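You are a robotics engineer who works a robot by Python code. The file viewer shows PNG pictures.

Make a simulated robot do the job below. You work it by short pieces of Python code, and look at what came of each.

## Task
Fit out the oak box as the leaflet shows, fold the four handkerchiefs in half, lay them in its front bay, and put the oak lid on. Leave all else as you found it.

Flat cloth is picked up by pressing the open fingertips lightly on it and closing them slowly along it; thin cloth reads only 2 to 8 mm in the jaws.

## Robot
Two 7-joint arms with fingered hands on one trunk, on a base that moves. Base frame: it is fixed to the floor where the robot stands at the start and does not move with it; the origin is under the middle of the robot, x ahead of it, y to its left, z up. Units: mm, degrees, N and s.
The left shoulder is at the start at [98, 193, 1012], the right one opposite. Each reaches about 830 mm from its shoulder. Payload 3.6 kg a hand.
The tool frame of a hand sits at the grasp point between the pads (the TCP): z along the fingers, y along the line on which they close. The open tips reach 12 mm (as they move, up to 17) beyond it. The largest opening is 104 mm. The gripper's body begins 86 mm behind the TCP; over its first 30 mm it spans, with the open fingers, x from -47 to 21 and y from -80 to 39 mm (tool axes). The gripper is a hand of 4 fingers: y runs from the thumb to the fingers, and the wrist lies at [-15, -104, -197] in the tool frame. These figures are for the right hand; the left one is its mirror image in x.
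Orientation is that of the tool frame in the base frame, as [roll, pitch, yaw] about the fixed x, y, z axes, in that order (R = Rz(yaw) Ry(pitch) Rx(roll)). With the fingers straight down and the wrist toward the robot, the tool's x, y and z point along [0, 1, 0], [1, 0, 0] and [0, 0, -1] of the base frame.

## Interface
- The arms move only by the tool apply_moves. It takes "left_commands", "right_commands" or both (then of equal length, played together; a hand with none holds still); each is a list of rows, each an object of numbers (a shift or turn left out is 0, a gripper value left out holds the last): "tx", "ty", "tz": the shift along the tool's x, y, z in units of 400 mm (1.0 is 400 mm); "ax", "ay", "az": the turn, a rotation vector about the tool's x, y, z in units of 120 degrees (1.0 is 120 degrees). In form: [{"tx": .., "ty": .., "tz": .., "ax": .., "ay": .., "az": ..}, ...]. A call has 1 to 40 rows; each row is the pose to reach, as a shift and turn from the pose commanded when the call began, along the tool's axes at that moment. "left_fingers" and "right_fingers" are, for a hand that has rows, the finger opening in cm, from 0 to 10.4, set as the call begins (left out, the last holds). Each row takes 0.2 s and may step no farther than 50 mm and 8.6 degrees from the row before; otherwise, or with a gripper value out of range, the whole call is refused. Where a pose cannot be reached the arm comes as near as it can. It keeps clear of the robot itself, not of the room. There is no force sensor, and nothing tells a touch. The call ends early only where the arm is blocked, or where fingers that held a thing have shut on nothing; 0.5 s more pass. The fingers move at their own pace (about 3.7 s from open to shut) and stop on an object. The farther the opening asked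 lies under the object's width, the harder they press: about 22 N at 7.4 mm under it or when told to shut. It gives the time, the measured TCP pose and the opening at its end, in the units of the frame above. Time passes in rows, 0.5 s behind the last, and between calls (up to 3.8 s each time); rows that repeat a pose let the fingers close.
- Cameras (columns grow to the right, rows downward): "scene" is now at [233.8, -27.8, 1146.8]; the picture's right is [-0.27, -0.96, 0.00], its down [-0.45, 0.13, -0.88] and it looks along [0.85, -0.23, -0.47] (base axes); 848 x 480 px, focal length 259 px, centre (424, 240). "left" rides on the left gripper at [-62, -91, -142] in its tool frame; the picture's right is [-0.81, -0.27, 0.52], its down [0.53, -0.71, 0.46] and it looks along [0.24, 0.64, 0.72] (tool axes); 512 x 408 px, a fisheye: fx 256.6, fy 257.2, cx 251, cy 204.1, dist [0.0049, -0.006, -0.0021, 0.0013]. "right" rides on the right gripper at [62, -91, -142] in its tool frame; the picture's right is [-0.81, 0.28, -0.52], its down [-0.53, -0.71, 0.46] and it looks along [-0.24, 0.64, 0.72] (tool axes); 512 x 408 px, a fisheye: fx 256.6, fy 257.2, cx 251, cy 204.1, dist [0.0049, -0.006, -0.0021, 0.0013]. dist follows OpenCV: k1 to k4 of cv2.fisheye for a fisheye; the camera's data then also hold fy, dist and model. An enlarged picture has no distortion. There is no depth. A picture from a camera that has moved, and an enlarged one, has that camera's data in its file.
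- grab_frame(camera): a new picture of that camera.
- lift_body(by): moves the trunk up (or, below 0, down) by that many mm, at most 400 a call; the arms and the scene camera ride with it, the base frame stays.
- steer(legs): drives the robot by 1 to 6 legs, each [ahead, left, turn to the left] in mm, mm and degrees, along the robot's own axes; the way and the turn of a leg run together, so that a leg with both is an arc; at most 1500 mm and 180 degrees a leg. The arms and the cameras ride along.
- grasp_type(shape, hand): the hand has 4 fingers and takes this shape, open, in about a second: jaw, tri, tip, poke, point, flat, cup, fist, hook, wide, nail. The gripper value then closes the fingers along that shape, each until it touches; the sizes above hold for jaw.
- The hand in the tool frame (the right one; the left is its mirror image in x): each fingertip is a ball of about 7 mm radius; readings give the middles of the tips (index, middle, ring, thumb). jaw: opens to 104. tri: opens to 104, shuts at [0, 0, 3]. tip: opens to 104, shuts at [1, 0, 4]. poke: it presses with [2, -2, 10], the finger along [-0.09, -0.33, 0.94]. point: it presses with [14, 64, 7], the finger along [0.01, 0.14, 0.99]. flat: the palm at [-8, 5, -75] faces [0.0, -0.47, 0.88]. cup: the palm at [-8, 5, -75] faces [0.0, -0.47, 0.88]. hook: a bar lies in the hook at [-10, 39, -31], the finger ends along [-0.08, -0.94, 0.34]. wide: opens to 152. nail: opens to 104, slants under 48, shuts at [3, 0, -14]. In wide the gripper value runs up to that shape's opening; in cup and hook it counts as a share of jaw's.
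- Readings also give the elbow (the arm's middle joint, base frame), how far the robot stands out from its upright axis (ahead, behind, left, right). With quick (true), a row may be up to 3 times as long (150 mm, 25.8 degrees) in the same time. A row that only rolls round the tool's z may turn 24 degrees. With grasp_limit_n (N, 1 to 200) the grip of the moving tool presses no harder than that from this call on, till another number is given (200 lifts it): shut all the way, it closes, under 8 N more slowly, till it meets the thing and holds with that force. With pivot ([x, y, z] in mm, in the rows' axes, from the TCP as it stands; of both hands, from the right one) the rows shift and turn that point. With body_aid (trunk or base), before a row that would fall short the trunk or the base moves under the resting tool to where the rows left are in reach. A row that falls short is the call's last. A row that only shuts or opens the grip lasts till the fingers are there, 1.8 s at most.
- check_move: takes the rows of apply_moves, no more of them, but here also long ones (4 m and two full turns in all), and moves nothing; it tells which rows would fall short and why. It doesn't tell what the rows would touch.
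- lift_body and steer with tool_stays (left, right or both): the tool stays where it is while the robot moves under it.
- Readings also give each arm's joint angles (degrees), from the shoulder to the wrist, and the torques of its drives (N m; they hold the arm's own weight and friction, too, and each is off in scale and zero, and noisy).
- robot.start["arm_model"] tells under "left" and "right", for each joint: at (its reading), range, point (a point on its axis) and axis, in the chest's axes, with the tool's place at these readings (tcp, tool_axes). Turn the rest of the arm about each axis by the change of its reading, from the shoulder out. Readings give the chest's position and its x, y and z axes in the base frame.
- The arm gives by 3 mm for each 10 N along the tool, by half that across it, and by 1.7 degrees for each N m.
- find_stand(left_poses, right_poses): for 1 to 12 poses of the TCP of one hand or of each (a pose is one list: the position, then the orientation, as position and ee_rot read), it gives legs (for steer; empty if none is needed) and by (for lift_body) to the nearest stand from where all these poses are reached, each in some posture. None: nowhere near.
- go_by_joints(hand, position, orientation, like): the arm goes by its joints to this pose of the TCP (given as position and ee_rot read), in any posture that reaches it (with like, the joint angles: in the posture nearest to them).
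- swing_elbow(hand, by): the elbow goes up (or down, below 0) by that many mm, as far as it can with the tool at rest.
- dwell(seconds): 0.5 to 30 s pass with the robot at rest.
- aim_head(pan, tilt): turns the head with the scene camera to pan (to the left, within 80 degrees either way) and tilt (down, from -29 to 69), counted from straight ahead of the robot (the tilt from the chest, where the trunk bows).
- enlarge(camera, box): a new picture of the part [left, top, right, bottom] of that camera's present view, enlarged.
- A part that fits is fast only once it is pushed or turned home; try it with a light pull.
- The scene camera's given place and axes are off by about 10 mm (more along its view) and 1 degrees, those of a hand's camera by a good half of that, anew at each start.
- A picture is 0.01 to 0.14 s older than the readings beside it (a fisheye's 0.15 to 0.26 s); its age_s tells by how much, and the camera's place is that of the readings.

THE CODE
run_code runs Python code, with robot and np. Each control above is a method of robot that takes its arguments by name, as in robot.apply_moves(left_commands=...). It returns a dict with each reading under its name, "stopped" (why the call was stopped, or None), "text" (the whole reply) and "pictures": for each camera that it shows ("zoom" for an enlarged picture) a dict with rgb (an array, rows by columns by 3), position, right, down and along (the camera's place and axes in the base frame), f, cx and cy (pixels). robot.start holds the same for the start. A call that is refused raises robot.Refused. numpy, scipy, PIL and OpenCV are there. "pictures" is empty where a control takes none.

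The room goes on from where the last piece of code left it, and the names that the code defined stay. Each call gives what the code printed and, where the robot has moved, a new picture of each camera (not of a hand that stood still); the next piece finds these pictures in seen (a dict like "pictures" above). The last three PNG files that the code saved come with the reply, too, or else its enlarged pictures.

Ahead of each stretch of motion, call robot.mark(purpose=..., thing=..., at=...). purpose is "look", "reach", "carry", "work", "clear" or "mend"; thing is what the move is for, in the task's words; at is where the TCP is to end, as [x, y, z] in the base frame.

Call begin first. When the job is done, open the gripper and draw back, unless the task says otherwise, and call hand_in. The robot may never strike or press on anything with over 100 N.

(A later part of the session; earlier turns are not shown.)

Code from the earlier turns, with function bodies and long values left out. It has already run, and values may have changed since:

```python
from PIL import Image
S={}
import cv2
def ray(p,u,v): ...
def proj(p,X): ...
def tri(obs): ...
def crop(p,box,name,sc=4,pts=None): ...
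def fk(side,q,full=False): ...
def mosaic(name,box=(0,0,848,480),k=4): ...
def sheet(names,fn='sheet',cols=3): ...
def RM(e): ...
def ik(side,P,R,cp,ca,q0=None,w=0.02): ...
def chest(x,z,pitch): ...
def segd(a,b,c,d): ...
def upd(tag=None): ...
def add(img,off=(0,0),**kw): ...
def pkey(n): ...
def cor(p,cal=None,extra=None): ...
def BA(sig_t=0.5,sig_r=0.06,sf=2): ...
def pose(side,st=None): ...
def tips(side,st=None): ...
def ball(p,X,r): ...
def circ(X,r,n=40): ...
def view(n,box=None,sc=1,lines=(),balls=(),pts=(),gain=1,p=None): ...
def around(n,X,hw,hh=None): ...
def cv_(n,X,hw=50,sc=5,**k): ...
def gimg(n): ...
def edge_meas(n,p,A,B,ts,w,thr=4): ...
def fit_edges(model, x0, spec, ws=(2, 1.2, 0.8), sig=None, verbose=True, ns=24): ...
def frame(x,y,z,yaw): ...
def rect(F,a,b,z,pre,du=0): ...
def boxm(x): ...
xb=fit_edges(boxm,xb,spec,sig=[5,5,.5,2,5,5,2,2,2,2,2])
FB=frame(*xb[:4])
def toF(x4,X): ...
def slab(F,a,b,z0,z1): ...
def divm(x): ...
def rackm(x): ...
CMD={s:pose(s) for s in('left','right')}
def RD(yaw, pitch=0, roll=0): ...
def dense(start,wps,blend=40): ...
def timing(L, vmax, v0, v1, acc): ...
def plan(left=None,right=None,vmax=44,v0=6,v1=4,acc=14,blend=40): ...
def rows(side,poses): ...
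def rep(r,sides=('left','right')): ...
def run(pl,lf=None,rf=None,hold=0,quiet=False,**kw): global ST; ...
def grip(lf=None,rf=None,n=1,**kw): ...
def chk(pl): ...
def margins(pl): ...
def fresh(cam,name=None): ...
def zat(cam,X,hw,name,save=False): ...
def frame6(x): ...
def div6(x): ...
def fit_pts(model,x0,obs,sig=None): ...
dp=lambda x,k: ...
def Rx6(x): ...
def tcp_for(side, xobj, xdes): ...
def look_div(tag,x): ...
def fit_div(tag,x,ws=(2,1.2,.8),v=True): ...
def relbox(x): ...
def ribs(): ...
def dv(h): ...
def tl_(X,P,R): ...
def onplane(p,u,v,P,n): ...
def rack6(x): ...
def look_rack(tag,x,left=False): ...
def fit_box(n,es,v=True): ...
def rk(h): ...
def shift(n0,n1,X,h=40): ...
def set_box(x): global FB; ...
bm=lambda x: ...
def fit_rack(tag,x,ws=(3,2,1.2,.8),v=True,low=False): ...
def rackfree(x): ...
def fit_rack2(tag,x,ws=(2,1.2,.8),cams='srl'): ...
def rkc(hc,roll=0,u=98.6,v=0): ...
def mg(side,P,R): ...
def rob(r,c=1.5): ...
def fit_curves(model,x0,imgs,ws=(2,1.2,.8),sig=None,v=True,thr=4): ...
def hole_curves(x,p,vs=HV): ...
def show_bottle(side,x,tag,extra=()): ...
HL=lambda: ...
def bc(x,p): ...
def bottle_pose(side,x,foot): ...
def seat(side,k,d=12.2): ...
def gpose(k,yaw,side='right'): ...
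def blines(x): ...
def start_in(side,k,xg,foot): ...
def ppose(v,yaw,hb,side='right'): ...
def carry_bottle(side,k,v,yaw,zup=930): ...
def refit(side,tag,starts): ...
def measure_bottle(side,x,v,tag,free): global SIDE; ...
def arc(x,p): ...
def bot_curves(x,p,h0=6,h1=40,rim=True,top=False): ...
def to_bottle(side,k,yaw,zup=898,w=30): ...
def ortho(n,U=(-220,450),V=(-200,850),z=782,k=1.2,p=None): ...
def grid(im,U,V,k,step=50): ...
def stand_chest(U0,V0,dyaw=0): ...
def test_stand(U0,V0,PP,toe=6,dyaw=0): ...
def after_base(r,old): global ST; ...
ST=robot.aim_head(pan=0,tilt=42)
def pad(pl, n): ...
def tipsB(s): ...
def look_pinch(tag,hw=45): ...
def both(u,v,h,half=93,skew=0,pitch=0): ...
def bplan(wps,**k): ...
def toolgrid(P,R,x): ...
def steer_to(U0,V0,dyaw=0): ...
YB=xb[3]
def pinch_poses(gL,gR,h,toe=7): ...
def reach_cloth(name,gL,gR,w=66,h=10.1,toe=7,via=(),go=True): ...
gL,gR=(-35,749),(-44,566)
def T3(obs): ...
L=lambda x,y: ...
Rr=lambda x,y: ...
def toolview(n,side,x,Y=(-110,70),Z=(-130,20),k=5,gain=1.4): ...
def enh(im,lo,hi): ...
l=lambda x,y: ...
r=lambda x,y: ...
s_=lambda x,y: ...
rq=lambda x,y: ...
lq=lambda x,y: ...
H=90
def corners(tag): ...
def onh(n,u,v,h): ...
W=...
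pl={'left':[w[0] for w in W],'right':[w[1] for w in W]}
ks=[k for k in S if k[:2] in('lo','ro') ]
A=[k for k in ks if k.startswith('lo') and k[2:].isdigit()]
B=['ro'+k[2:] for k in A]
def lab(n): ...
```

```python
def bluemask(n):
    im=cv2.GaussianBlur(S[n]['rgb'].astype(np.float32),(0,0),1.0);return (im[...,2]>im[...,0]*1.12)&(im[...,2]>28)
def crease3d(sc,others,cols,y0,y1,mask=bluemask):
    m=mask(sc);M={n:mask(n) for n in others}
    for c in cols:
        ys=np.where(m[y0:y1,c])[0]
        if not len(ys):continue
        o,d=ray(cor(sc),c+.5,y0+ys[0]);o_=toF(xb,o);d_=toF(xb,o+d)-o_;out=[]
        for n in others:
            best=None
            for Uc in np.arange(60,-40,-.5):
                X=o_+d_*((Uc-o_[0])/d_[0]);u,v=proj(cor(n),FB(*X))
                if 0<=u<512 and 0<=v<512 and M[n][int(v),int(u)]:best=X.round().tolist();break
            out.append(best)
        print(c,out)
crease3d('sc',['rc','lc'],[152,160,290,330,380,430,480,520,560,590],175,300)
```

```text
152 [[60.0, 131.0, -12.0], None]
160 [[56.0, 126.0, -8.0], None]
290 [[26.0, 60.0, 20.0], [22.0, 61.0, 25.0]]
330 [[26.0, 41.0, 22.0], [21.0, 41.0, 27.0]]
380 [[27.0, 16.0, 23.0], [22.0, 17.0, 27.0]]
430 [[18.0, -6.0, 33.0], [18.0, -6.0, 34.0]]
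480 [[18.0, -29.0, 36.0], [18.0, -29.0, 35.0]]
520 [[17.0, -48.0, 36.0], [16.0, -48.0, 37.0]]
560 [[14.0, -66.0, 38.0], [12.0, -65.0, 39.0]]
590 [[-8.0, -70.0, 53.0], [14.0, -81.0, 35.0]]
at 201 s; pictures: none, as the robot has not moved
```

```python
def toolview2(n,P,R,x,Y=(-110,90),Z=(-100,25),k=4.5,gain=1.5):
    global pose
    old=pose;pose=lambda s:(P,R)
    try:return toolview(n,'left',x,Y,Z,k,gain)
    finally:pose=old
Fo=frame(628.1,401.82,781.4,8.8);dy=-np.degrees(np.arctan2(gL[0]-gR[0],gL[1]-gR[1]))
PL=(Fo(*gL,10.4),RD(8.8+dy-7));PR=(Fo(*gR,10.4),RD(8.8+dy+7))
sheet([toolview2('r45',*PL,-6),toolview2('l45',*PR,6)],cols=2,fn='a')
print(YB)
```

```text
8.797204813033174
at 201 s; pictures: a.png
```

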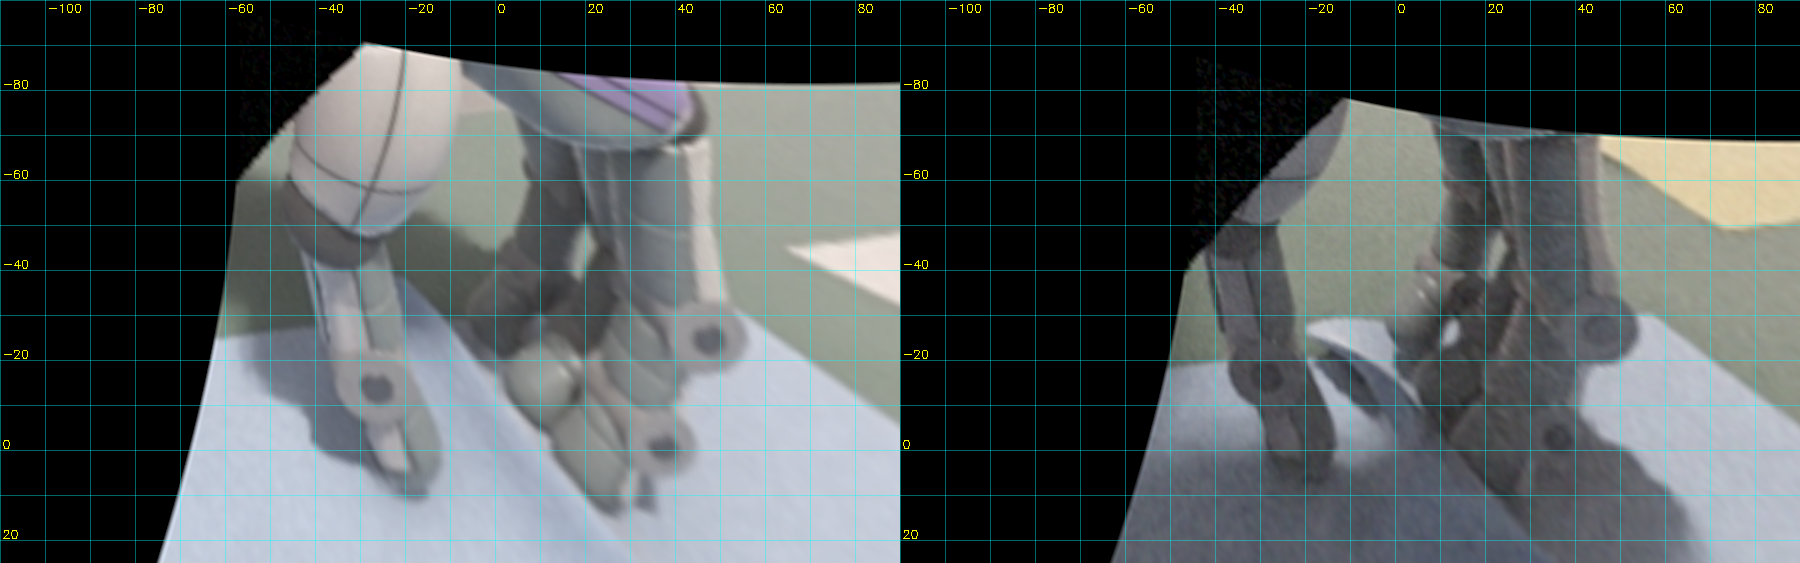

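```python
W=[both(u,0,h,H) for u,h in[(-48,46),(-54,33),(-56,24),(-57,20.8),(-62,20.7),(-66,20.7),(-68,20.7),(-68,24),(-66,34)]]
pl={'left':[w[0] for w in W],'right':[w[1] for w in W]}
robot.mark(purpose="mend", thing="blue handkerchief", at=W[-1][1][0].tolist())
run(pl)
def hk(uL,hL,uR,hR,pL=0,pR=0,vL=96,vR=-92,toe=4):
    return (FB(uL,vL,hL),RD(YB-toe,pL)),(FB(uR,vR,hR),RD(YB+toe,pR))
W=[hk(-58,56,-58,56),hk(-36,62,-36,62,-2,-2),hk(-26,56,-26,58,-2,-2)]
pl=plan(left=[w[0] for w in W],right=[w[1] for w in W],vmax=9,v0=8,v1=4,acc=4,blend=12);margins(pl)
run(pl,lf=90,rf=90)
def prof(tag,**k):
    P,R=pose('left');zat('right',P+R@[0,20,-15],75,'pL'+tag)
    P,R=pose('right');zat('left',P+R@[0,20,-15],75,'pR'+tag)
    sheet([view('pR'+tag,gain=1.6,sc=1.7),view('pL'+tag,gain=1.6,sc=1.7)],cols=2,fn='a')
prof('1')
sheet([toolview('pL1','left',-6,Y=(-70,100),Z=(-80,50),k=5),toolview('pR1','right',6,Y=(-70,100),Z=(-80,50),k=5)],cols=2,fn='b')
zat('right',FB(10,40,25),100,'rc');zat('left',FB(10,-40,25),100,'lc');zat('scene',FB(0,0,25),110,'sc',True)
crease3d('sc',['rc','lc'],[152,160,290,330,380,430,480,520,560,590],175,300)
```

```text
left t 203.7 pos [554.6 480.7 814.9] err [ 0.89 -0.75 -0.5 ] rot [-179.9, 0.0, 91.8] w 22.4 q [136.9, 26.2, -100.4, 117.8, 57.4, -78.7, 90.8]
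right t 203.7 pos [581.6 303.2 815.1] err [ 0.38 -0.36 -0.3 ] rot [-179.8, 0.1, 105.9] w 23.1 q [119.5, 63.6, -81.2, 127.5, -122.9, 73.6, -120.3]
left [26, 27, 28, 29, 31, 31, 31, 32] [138.  25. -98. 108.  64. -78.  84.]
right [17, 17, 18, 20, 22, 25, 26, 27] [ 123.   58.  -80.  117. -118.   77. -124.]
left t 205.7 pos [592.9 493.  837.2] err [ 0.57 -0.49 -0.2 ] rot [-177.9, 0.1, 94.8] w 91.5 q [138.5, 25.3, -98.6, 107.8, 63.7, -77.4, 83.7]
right t 205.7 pos [621.2 306.9 838.8] err [ 0.15 -0.8  -0.6 ] rot [-178.2, 0.0, 102.8] w 92.5 q [122.3, 57.9, -79.1, 117.2, -118.2, 76.8, -123.7]
152 [[6.0, 127.0, 25.0], None]
160 [[5.0, 123.0, 27.0], None]
290 [[12.0, 61.0, 25.0], [10.0, 61.0, 26.0]]
330 [[10.0, 42.0, 28.0], [8.0, 43.0, 30.0]]
380 [[9.0, 19.0, 31.0], [8.0, 19.0, 32.0]]
430 [[10.0, -5.0, 31.0], [10.0, -5.0, 31.0]]
480 [[8.0, -28.0, 34.0], [9.0, -28.0, 34.0]]
520 [[6.0, -45.0, 36.0], [6.0, -45.0, 37.0]]
560 [[4.0, -64.0, 37.0], [4.0, -63.0, 37.0]]
590 [[-14.0, -68.0, 51.0], [2.0, -77.0, 36.0]]
at 206 s; pictures: scene, right, left, a.png, b.png, sc.png
```

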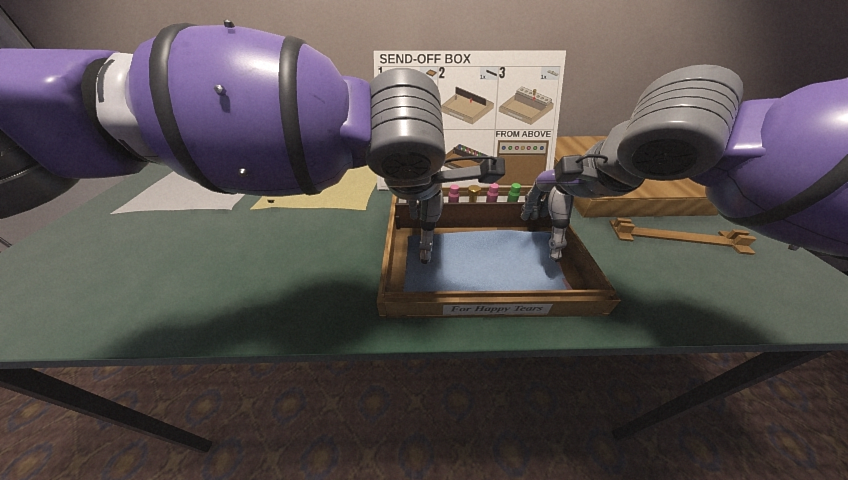

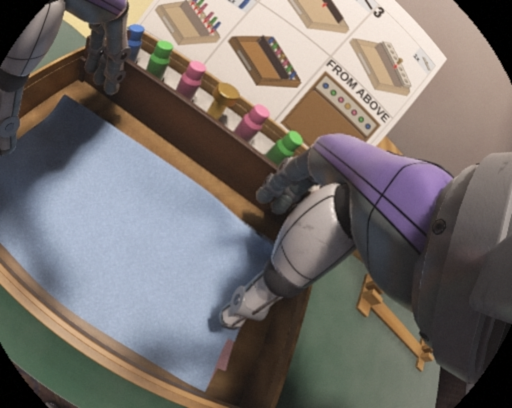

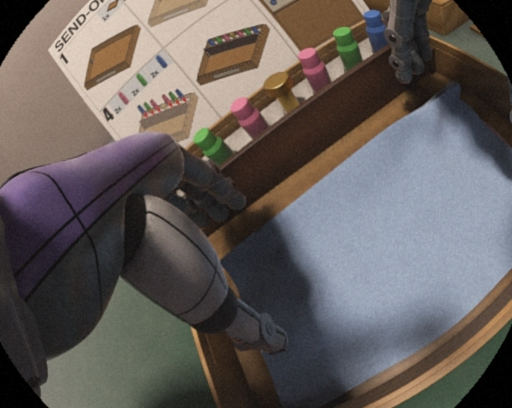

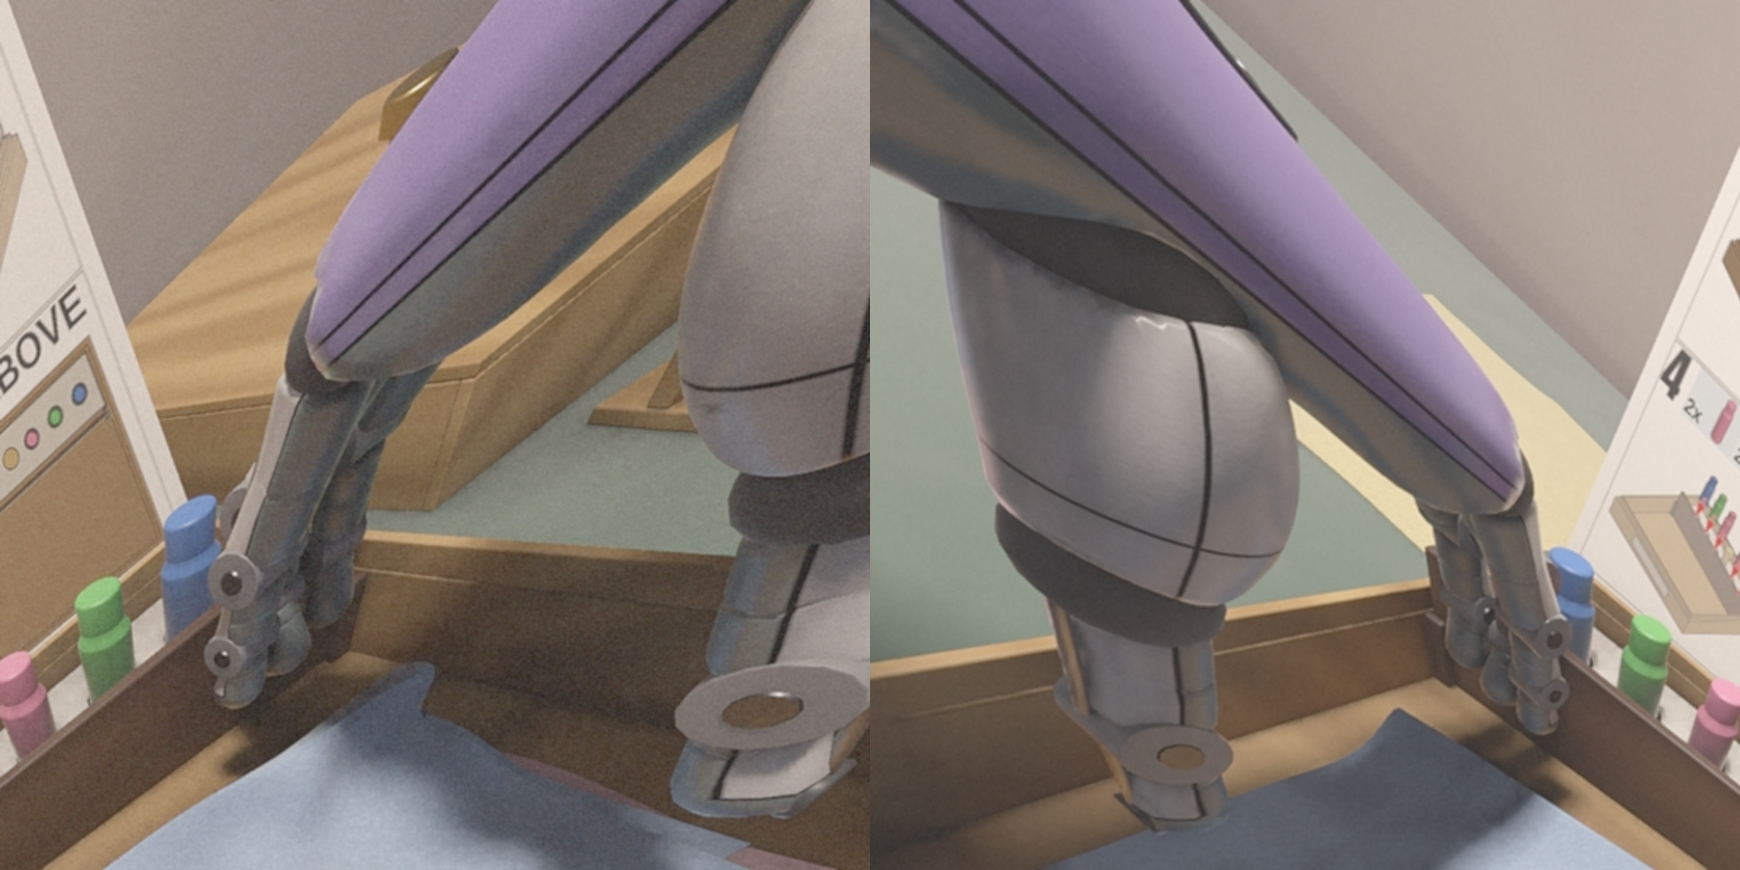

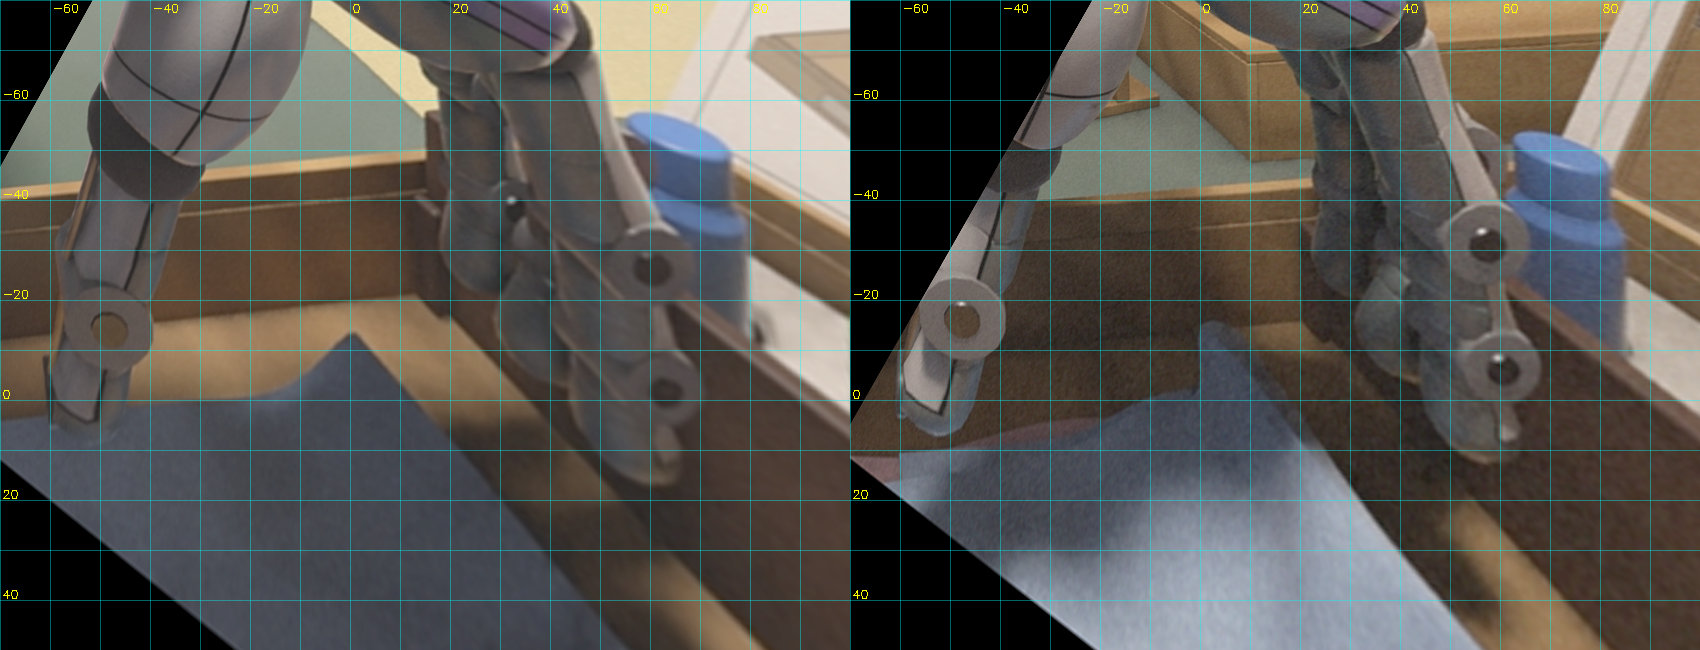

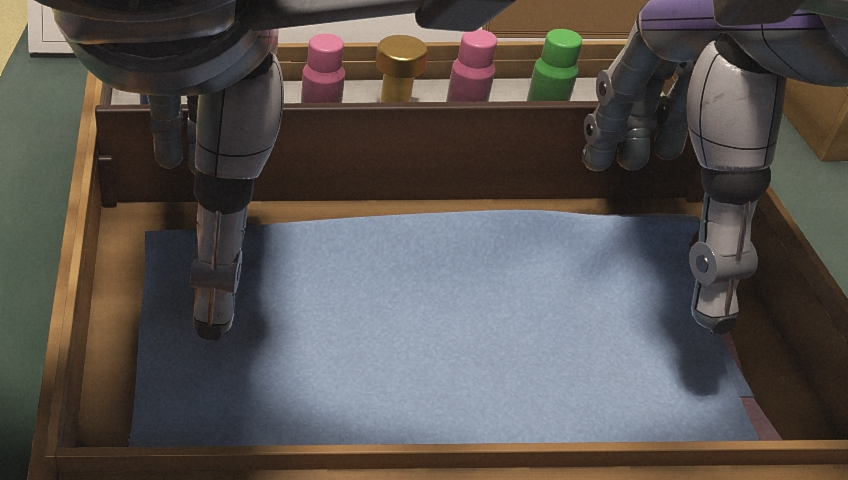

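```python
def pinkmask(n):
    im=cv2.GaussianBlur(S[n]['rgb'].astype(np.float32),(0,0),0.6);return (im[...,2]>im[...,1]*0.93)&(im[...,0]>im[...,1]*1.08)&(im[...,0]>45)
def crease3d(sc,others,cols,y0,y1,mask=bluemask,Umax=48):
    m=mask(sc);M={n:mask(n) for n in others}
    for c in cols:
        ys=np.where(m[y0:y1,c])[0]
        if not len(ys):continue
        o,d=ray(cor(sc),c+.5,y0+ys[0]);o_=toF(xb,o);d_=toF(xb,o+d)-o_;out=[]
        for n in others:
            best=None
            for Uc in np.arange(Umax,-40,-.5):
                X=o_+d_*((Uc-o_[0])/d_[0]);u,v=proj(cor(n),FB(*X))
                if 0<=u<M[n].shape[1] and 0<=v<M[n].shape[0] and M[n][int(v),int(u)]:best=X.round().tolist();break
            out.append(best)
        print(c,out)
crease3d('m43',['r43','l43'],[140,180,220,260,320,400,480,540,590,630,670],336,420,pinkmask,40)
print('pink corners then',onh('m43',133,586,7.5),onh('m43',113,554,6.5),onh('m43',815,578,7.5))
print('ends',T3([('m43',135,338),('r43',(1010-870)/1.7,222/1.7)]),T3([('m43',685,366),('l43',755/1.7,233/1.7)]))
zat('right',FB(-100,-120,10),60,'rR3');zat('left',FB(-100,125,10),60,'lL3')
sheet([view('lL3',gain=1.6,sc=1.5),view('rR3',gain=1.6,sc=1.5)],cols=2,fn='b')
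```

```text
140 [None, [28.0, 116.0, 22.0]]
180 [[32.0, 96.0, 14.0], [30.0, 97.0, 16.0]]
220 [[32.0, 77.0, 12.0], [28.0, 78.0, 15.0]]
260 [[28.0, 58.0, 11.0], [28.0, 58.0, 11.0]]
320 [[26.0, 30.0, 9.0], [24.0, 31.0, 10.0]]
400 [[18.0, -4.0, 15.0], [16.0, -3.0, 17.0]]
480 [[14.0, -37.0, 21.0], [15.0, -38.0, 20.0]]
540 [[14.0, -66.0, 16.0], [14.0, -66.0, 17.0]]
590 [[6.0, -81.0, 28.0], [6.0, -82.0, 27.0]]
630 [[8.0, -101.0, 23.0], [10.0, -103.0, 22.0]]
670 [[40.0, -147.0, -5.0], [12.0, -122.0, 21.0]]
pink corners then [-101.   130.5    7.5] [-85.1 136.8   6.5] [ -97.8 -130.7    7.5]
ends (array([ 24.8, 118.6,  22.9]), [0.8, 0.8]) (array([  10.3, -128.4,   18.7]), [0.5, 0.5])
at 206 s; pictures: b.png
```

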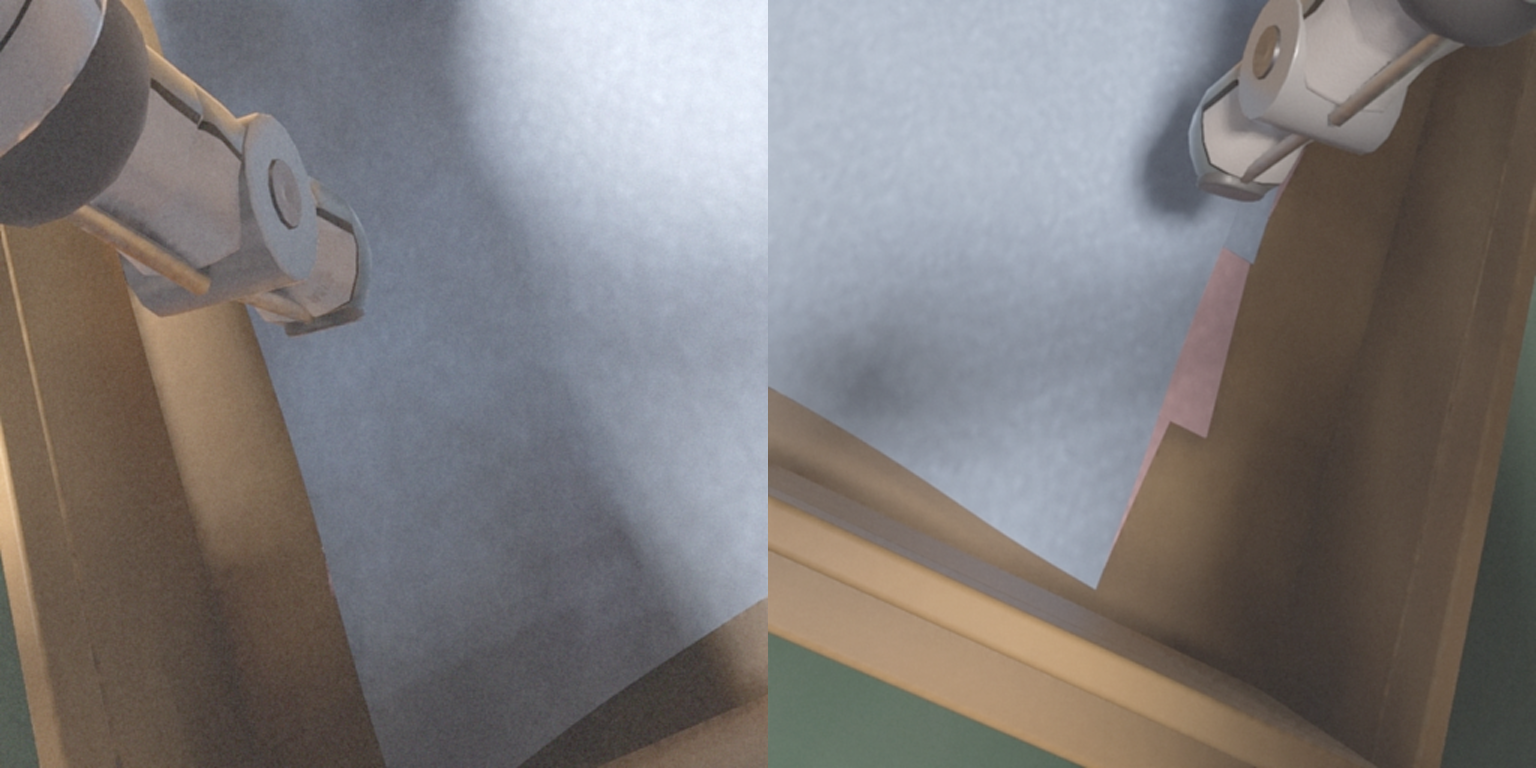

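```python
print(ST['t'],{k:np.round(toF(xb,v[0]),1) for k,v in CMD.items()})
K=dict(vL=100,vR=-77,toe=8)
W=[hk(-24,48,-24,54,-2,-2,**K),hk(-24,25.5,-24,37,-2,-2,**K)]
pl=plan(left=[w[0] for w in W],right=[w[1] for w in W],vmax=12,v0=6,v1=3,acc=4,blend=10);margins(pl)
robot.mark(purpose="mend", thing="blue handkerchief", at=W[-1][1][0].tolist())
run(pl)
n=9
W=[hk(-24+9*f,25.5+1.5*f,-24+9*f,37+1*f,-2+2*f,-2+2*f,**K) for f in (np.arange(1,n+1)/n)**1.5]
run({'left':[w[0] for w in W],'right':[w[1] for w in W]},lf=36,rf=36)
for s in('left','right'):print(tipsB(s).round(1).tolist())
def prof(tag,hw=48):
    P,R=pose('left');zat('right',P+R@[0,12,0],hw,'pL'+tag)
    P,R=pose('right');zat('left',P+R@[0,12,0],hw,'pR'+tag)
    sheet([view('pL'+tag,gain=1.7,sc=1.7),view('pR'+tag,gain=1.7,sc=1.7)],cols=2,fn='a')
prof('2');zat('scene',FB(0,0,25),110,'sc',True)
```

```text
205.7 {'left': array([-26.,  96.,  56.]), 'right': array([-26., -92.,  58.])}
left [32, 32, 33, 34, 34, 35] [ 135.   27. -101.  108.   60.  -73.   81.]
right [27, 27, 28, 28, 28, 28] [ 120.   56.  -80.  116. -120.   74. -126.]
left t 207.3 pos [594.5 497.4 806.9] err [ 0.81 -0.35  0.  ] rot [-178.0, 0.1, 90.8] w 91.5 q [134.9, 26.9, -100.1, 108.3, 59.6, -73.2, 80.7]
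right t 207.3 pos [620.9 322.2 818.4] err [ 0.16 -0.63  0.  ] rot [-177.8, 0.0, 106.9] w 92.5 q [120.0, 56.1, -80.0, 116.2, -119.5, 73.8, -126.1]
left t 209.5 pos [603.3 498.7 808.5] err [ 0.72 -0.42  0.1 ] rot [180.0, -0.2, 90.9] w 36.4 q [134.7, 26.7, -100.2, 107.8, 57.3, -72.9, 81.0]
right t 209.5 pos [629.5 323.4 819.1] err [-0.13 -0.8  -0.3 ] rot [-179.9, -0.2, 106.8] w 35.7 q [119.4, 56.2, -79.8, 115.8, -121.5, 72.0, -125.8]
[[9.4, 89.6, 23.2], [11.5, 107.1, 23.4], [15.8, 122.7, 27.2], [-40.5, 103.2, 23.7]]
[[9.3, -68.6, 33.4], [10.8, -85.7, 32.9], [13.2, -101.6, 36.8], [-41.1, -81.8, 34.3]]
at 210 s; pictures: scene, right, left, a.png, sc.png
```

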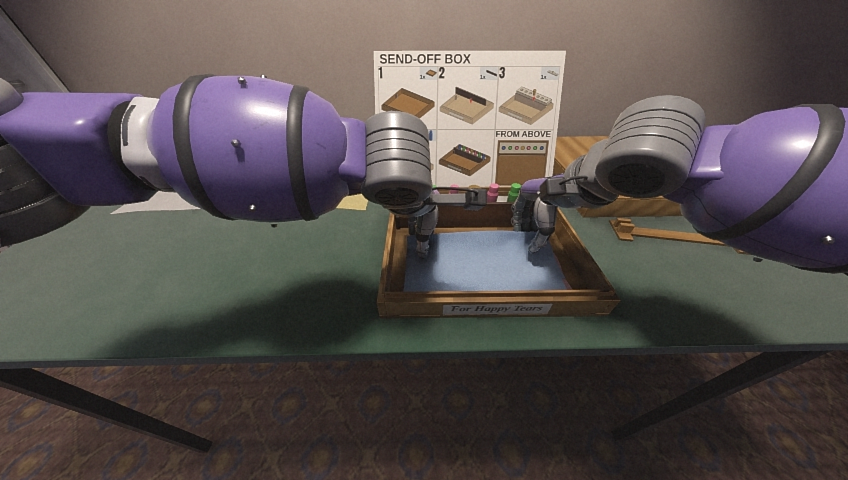

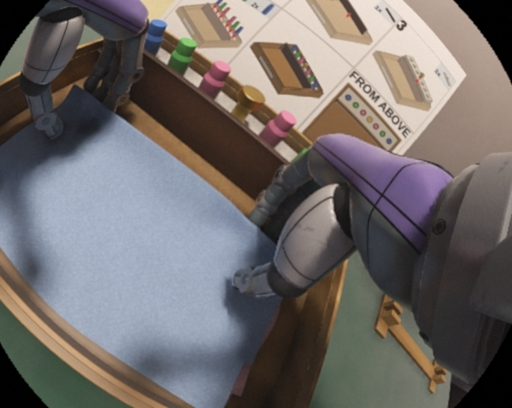

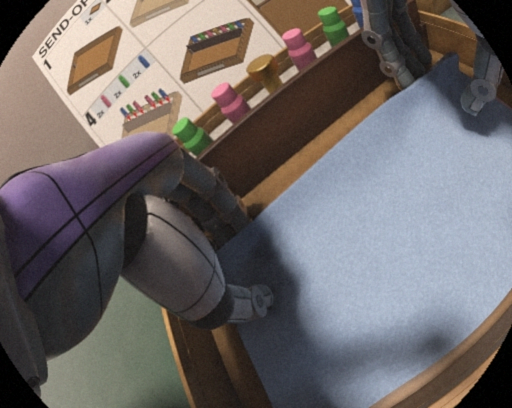

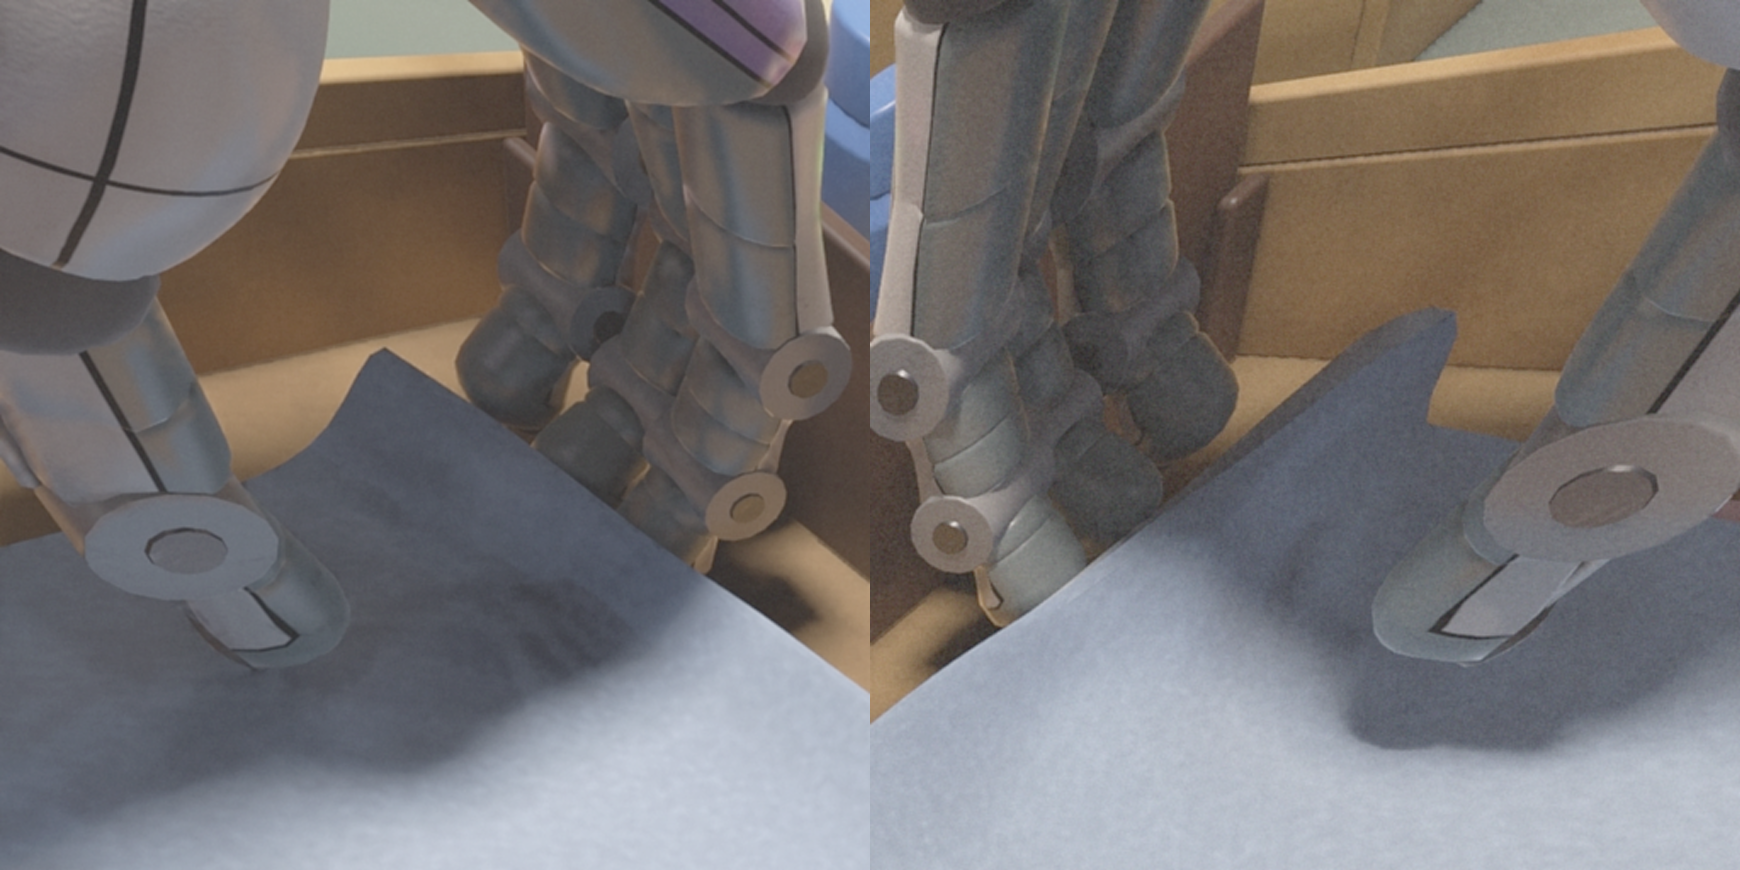

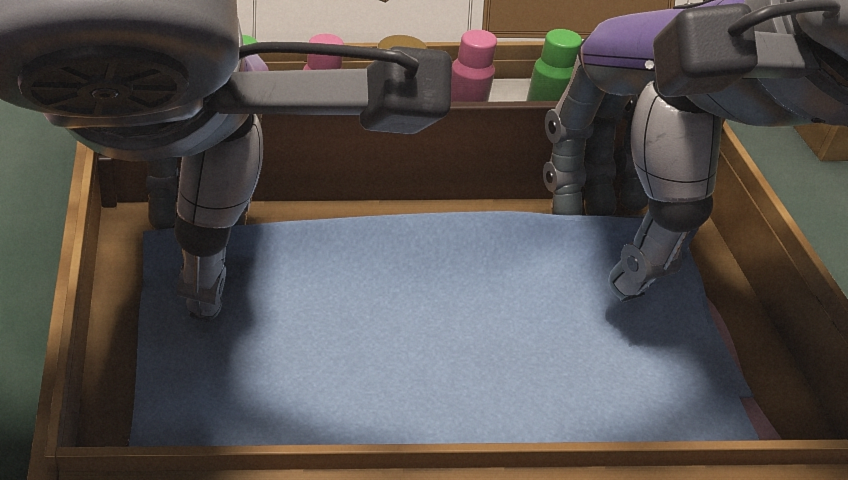

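```python
W=[hk(u,27,u,37.5,0,0,**K) for u in(-15,-14.5,-13.5,-12.5,-11,-9.5,-8,-6.5,-5.5,-5,-5,-5)]
run({'left':[w[0] for w in W],'right':[w[1] for w in W]},lf=0,rf=0,grasp_limit_n=6)
for s in('left','right'):print(tipsB(s).round(1).tolist())
prof('3')
```

```text
left t 214.2 pos [613.6 499.9 808.6] err [ 1.13 -0.75  0.2 ] rot [180.0, -0.2, 90.9] w 0.0 q [135.4, 26.0, -101.1, 105.4, 58.2, -71.3, 79.9]
right t 214.2 pos [639.7 325.  819.2] err [ 0.18 -0.73  0.3 ] rot [-179.9, -0.2, 106.8] w 0.0 q [119.5, 55.0, -79.7, 113.4, -121.1, 71.6, -127.1]
[[-0.8, 91.5, 22.0], [-1.7, 109.4, 22.4], [-0.2, 125.4, 27.0], [-13.1, 99.7, 24.1]]
[[-2.6, -70.2, 32.8], [-2.1, -89.8, 33.9], [-1.3, -105.3, 36.8], [-13.7, -78.5, 34.1]]
at 214 s; pictures: scene, right, left, a.png
```

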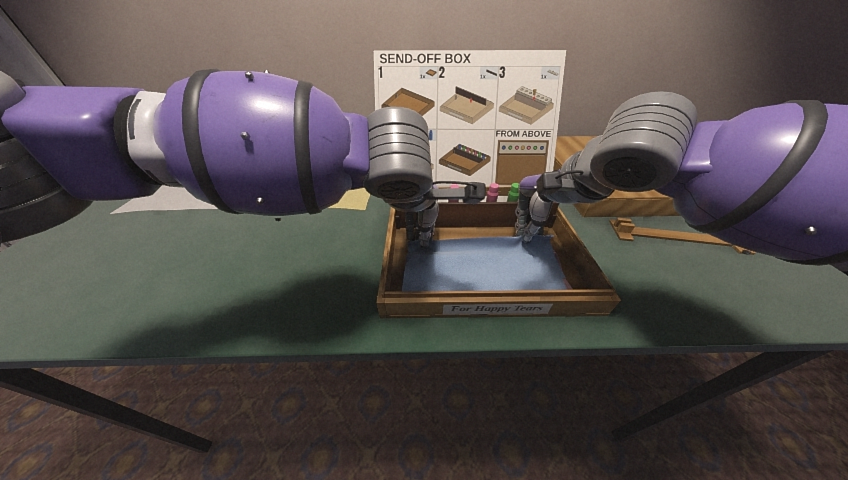

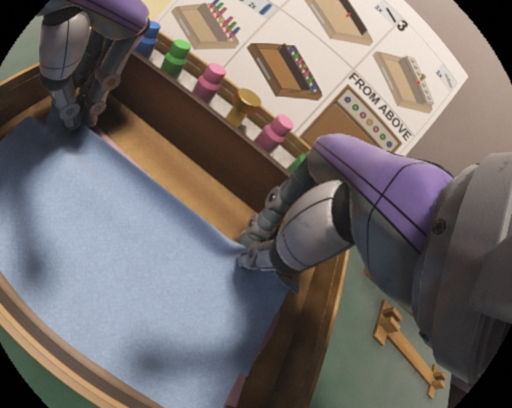

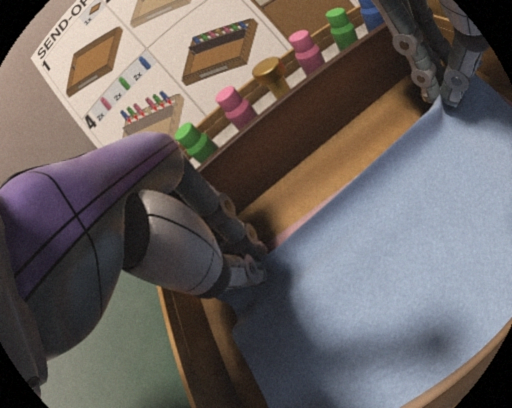

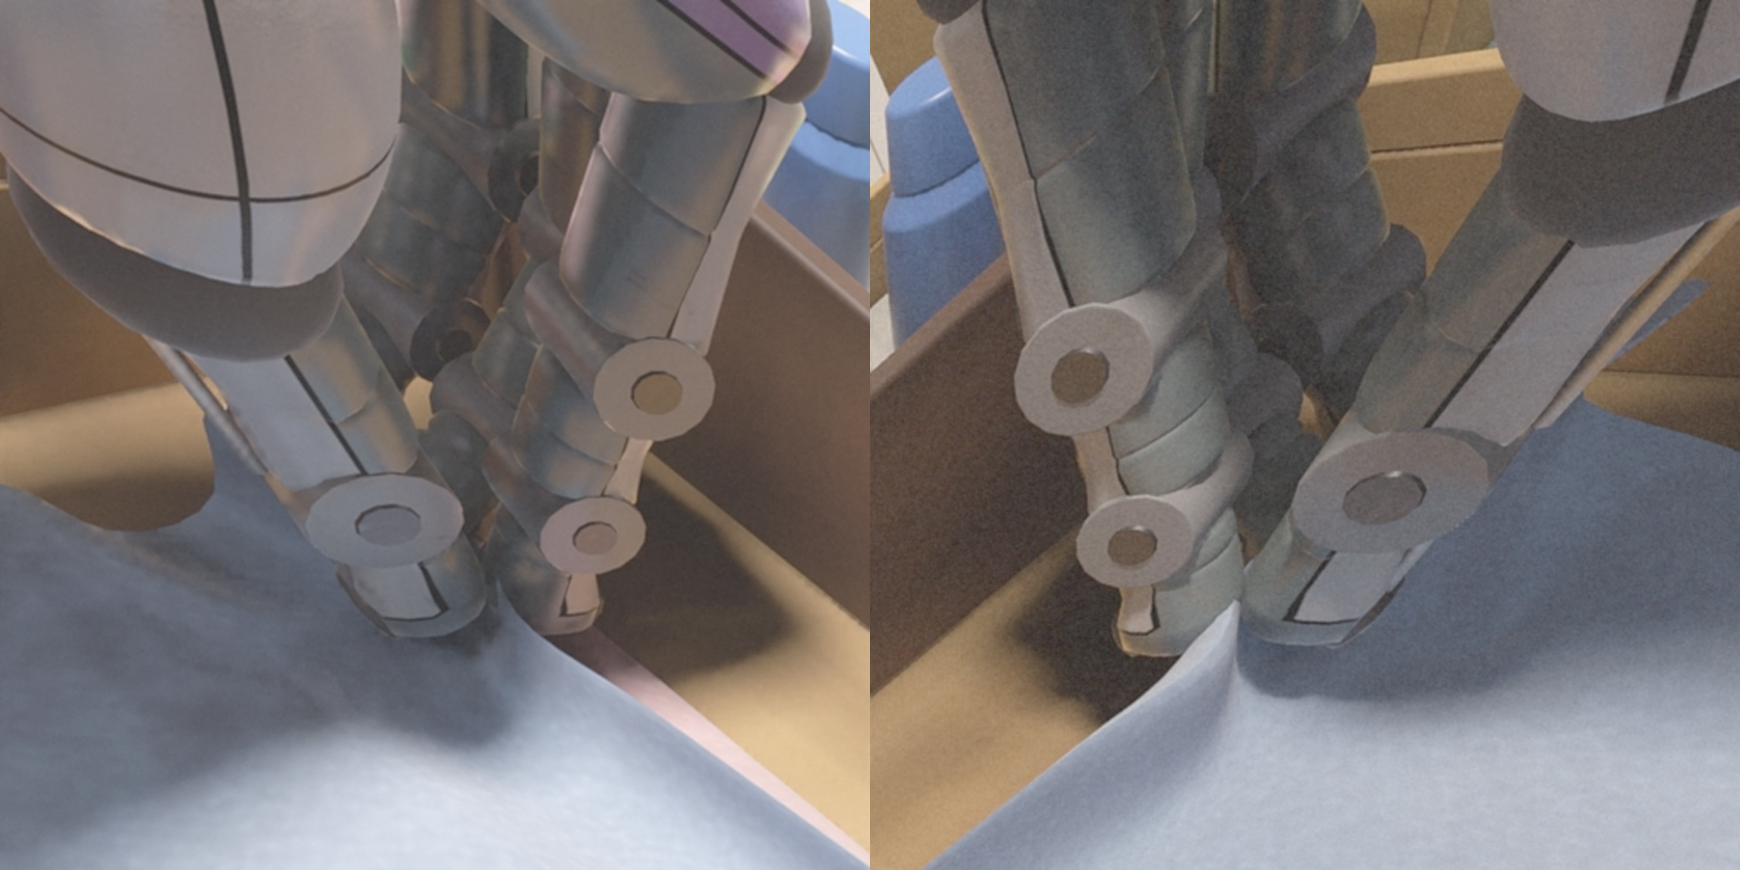

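```python
W=[hk(-7,45,-7,52,0,0,**K),hk(-20,85,-20,87,0,0,**K)]
pl=plan(left=[w[0] for w in W],right=[w[1] for w in W],vmax=12,v0=3,v1=6,acc=3,blend=10);margins(pl)
robot.mark(purpose="mend", thing="blue handkerchief", at=W[-1][1][0].tolist())
run(pl)
prof('4',60);zat('scene',FB(-20,0,50),120,'sc',True)
```

```text
left [34, 33, 32, 31, 30, 29, 29] [141.  27. -97. 108.  65. -76.  78.]
right [30, 30, 30, 29, 29, 28, 28] [ 125.   56.  -77.  116. -115.   78. -127.]
left t 216.2 pos [598.  497.6 866.8] err [ 0.36 -0.76  0.4 ] rot [179.9, -0.2, 90.9] w 0.0 q [140.3, 27.2, -96.3, 108.3, 64.8, -76.6, 78.1]
right t 216.2 pos [625.2 322.8 868.7] err [ 0.51 -0.64  0.3 ] rot [-179.9, -0.2, 106.8] w 0.0 q [125.2, 56.1, -77.7, 116.0, -115.2, 76.8, -127.3]
at 216 s; pictures: scene, right, left, a.png, sc.png
```

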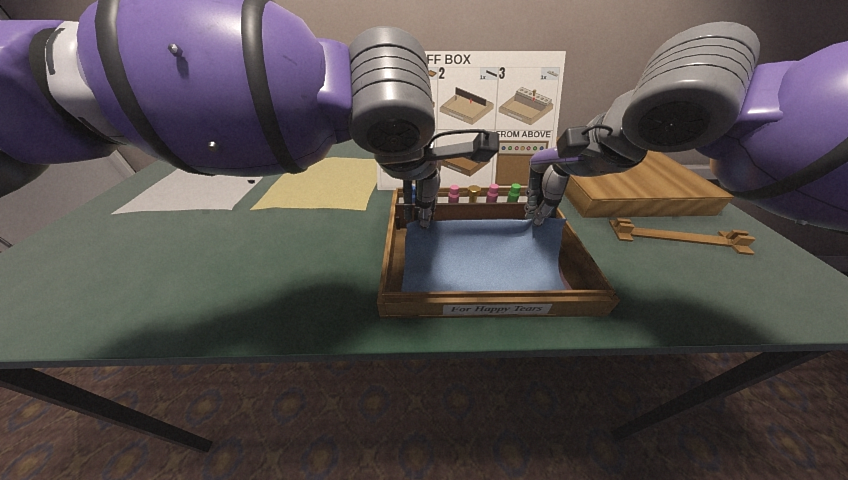

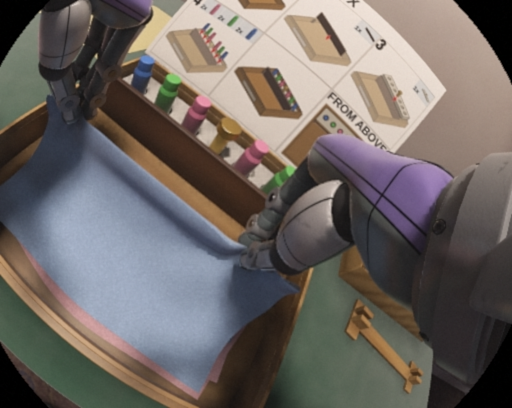

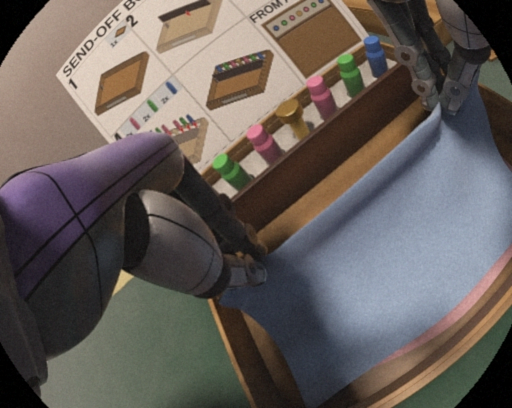

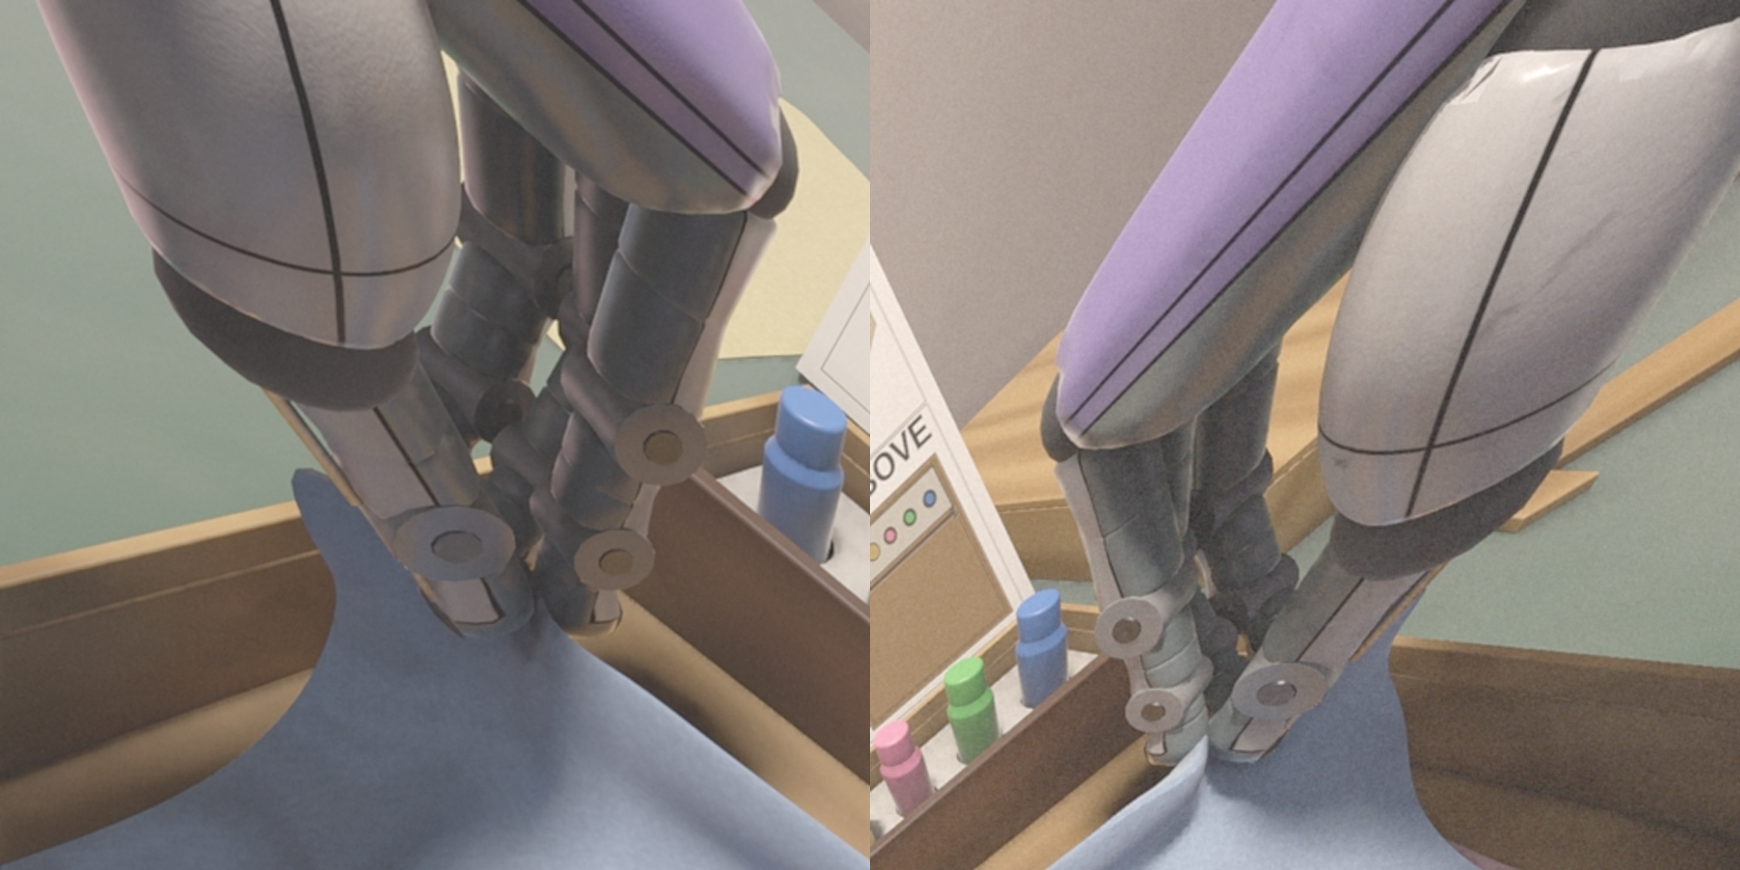

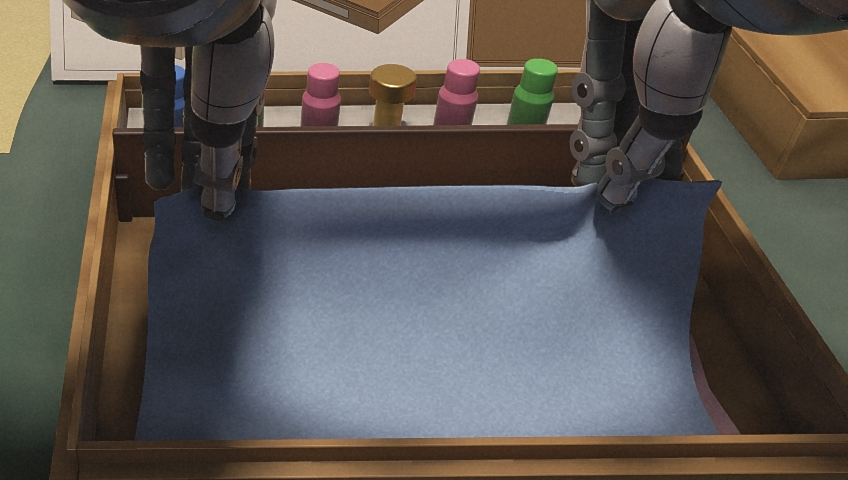

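```python
W=[hk(-50,150,-50,150,0,0,**K),hk(-62,210,-62,210,0,0,**K)]
pl=plan(left=[w[0] for w in W],right=[w[1] for w in W],vmax=20,v0=6,v1=5,acc=4,blend=25);margins(pl)
robot.mark(purpose="mend", thing="blue handkerchief", at=W[-1][1][0].tolist())
run(pl)
X=FB(-62,5,120);zat('scene',X,180,'sbh');fresh('left','lbh');fresh('right','rbh')
Image.fromarray(view('sbh',gain=1.4,sc=2)).save('a.png')
sheet([view('lbh',box=(190,80,490,380),sc=3,gain=1.6),view('rbh',box=(20,80,320,380),sc=3,gain=1.6)],cols=2,fn='b')
```

```text
left [29, 28, 26, 24, 23, 21, 20, 19, 18, 17] [153.  28. -87. 109.  81. -87.  74.]
right [27, 27, 26, 25, 25, 25, 26, 25, 24, 24] [ 139.   55.  -70.  116. -100.   91. -128.]
left t 218.7 pos [556.5 491.  991.1] err [ 0.36 -0.94 -0.3 ] rot [180.0, -0.2, 90.9] w 0.0 q [152.2, 27.3, -85.7, 108.4, 80.4, -87.9, 74.4]
right t 218.7 pos [583.5 316.7 991.3] err [ 0.32 -0.32 -0.1 ] rot [-179.9, -0.2, 106.8] w 0.0 q [139.7, 55.2, -70.3, 116.3, -99.5, 91.2, -128.3]
at 220 s; pictures: scene, right, left, a.png, b.png
```

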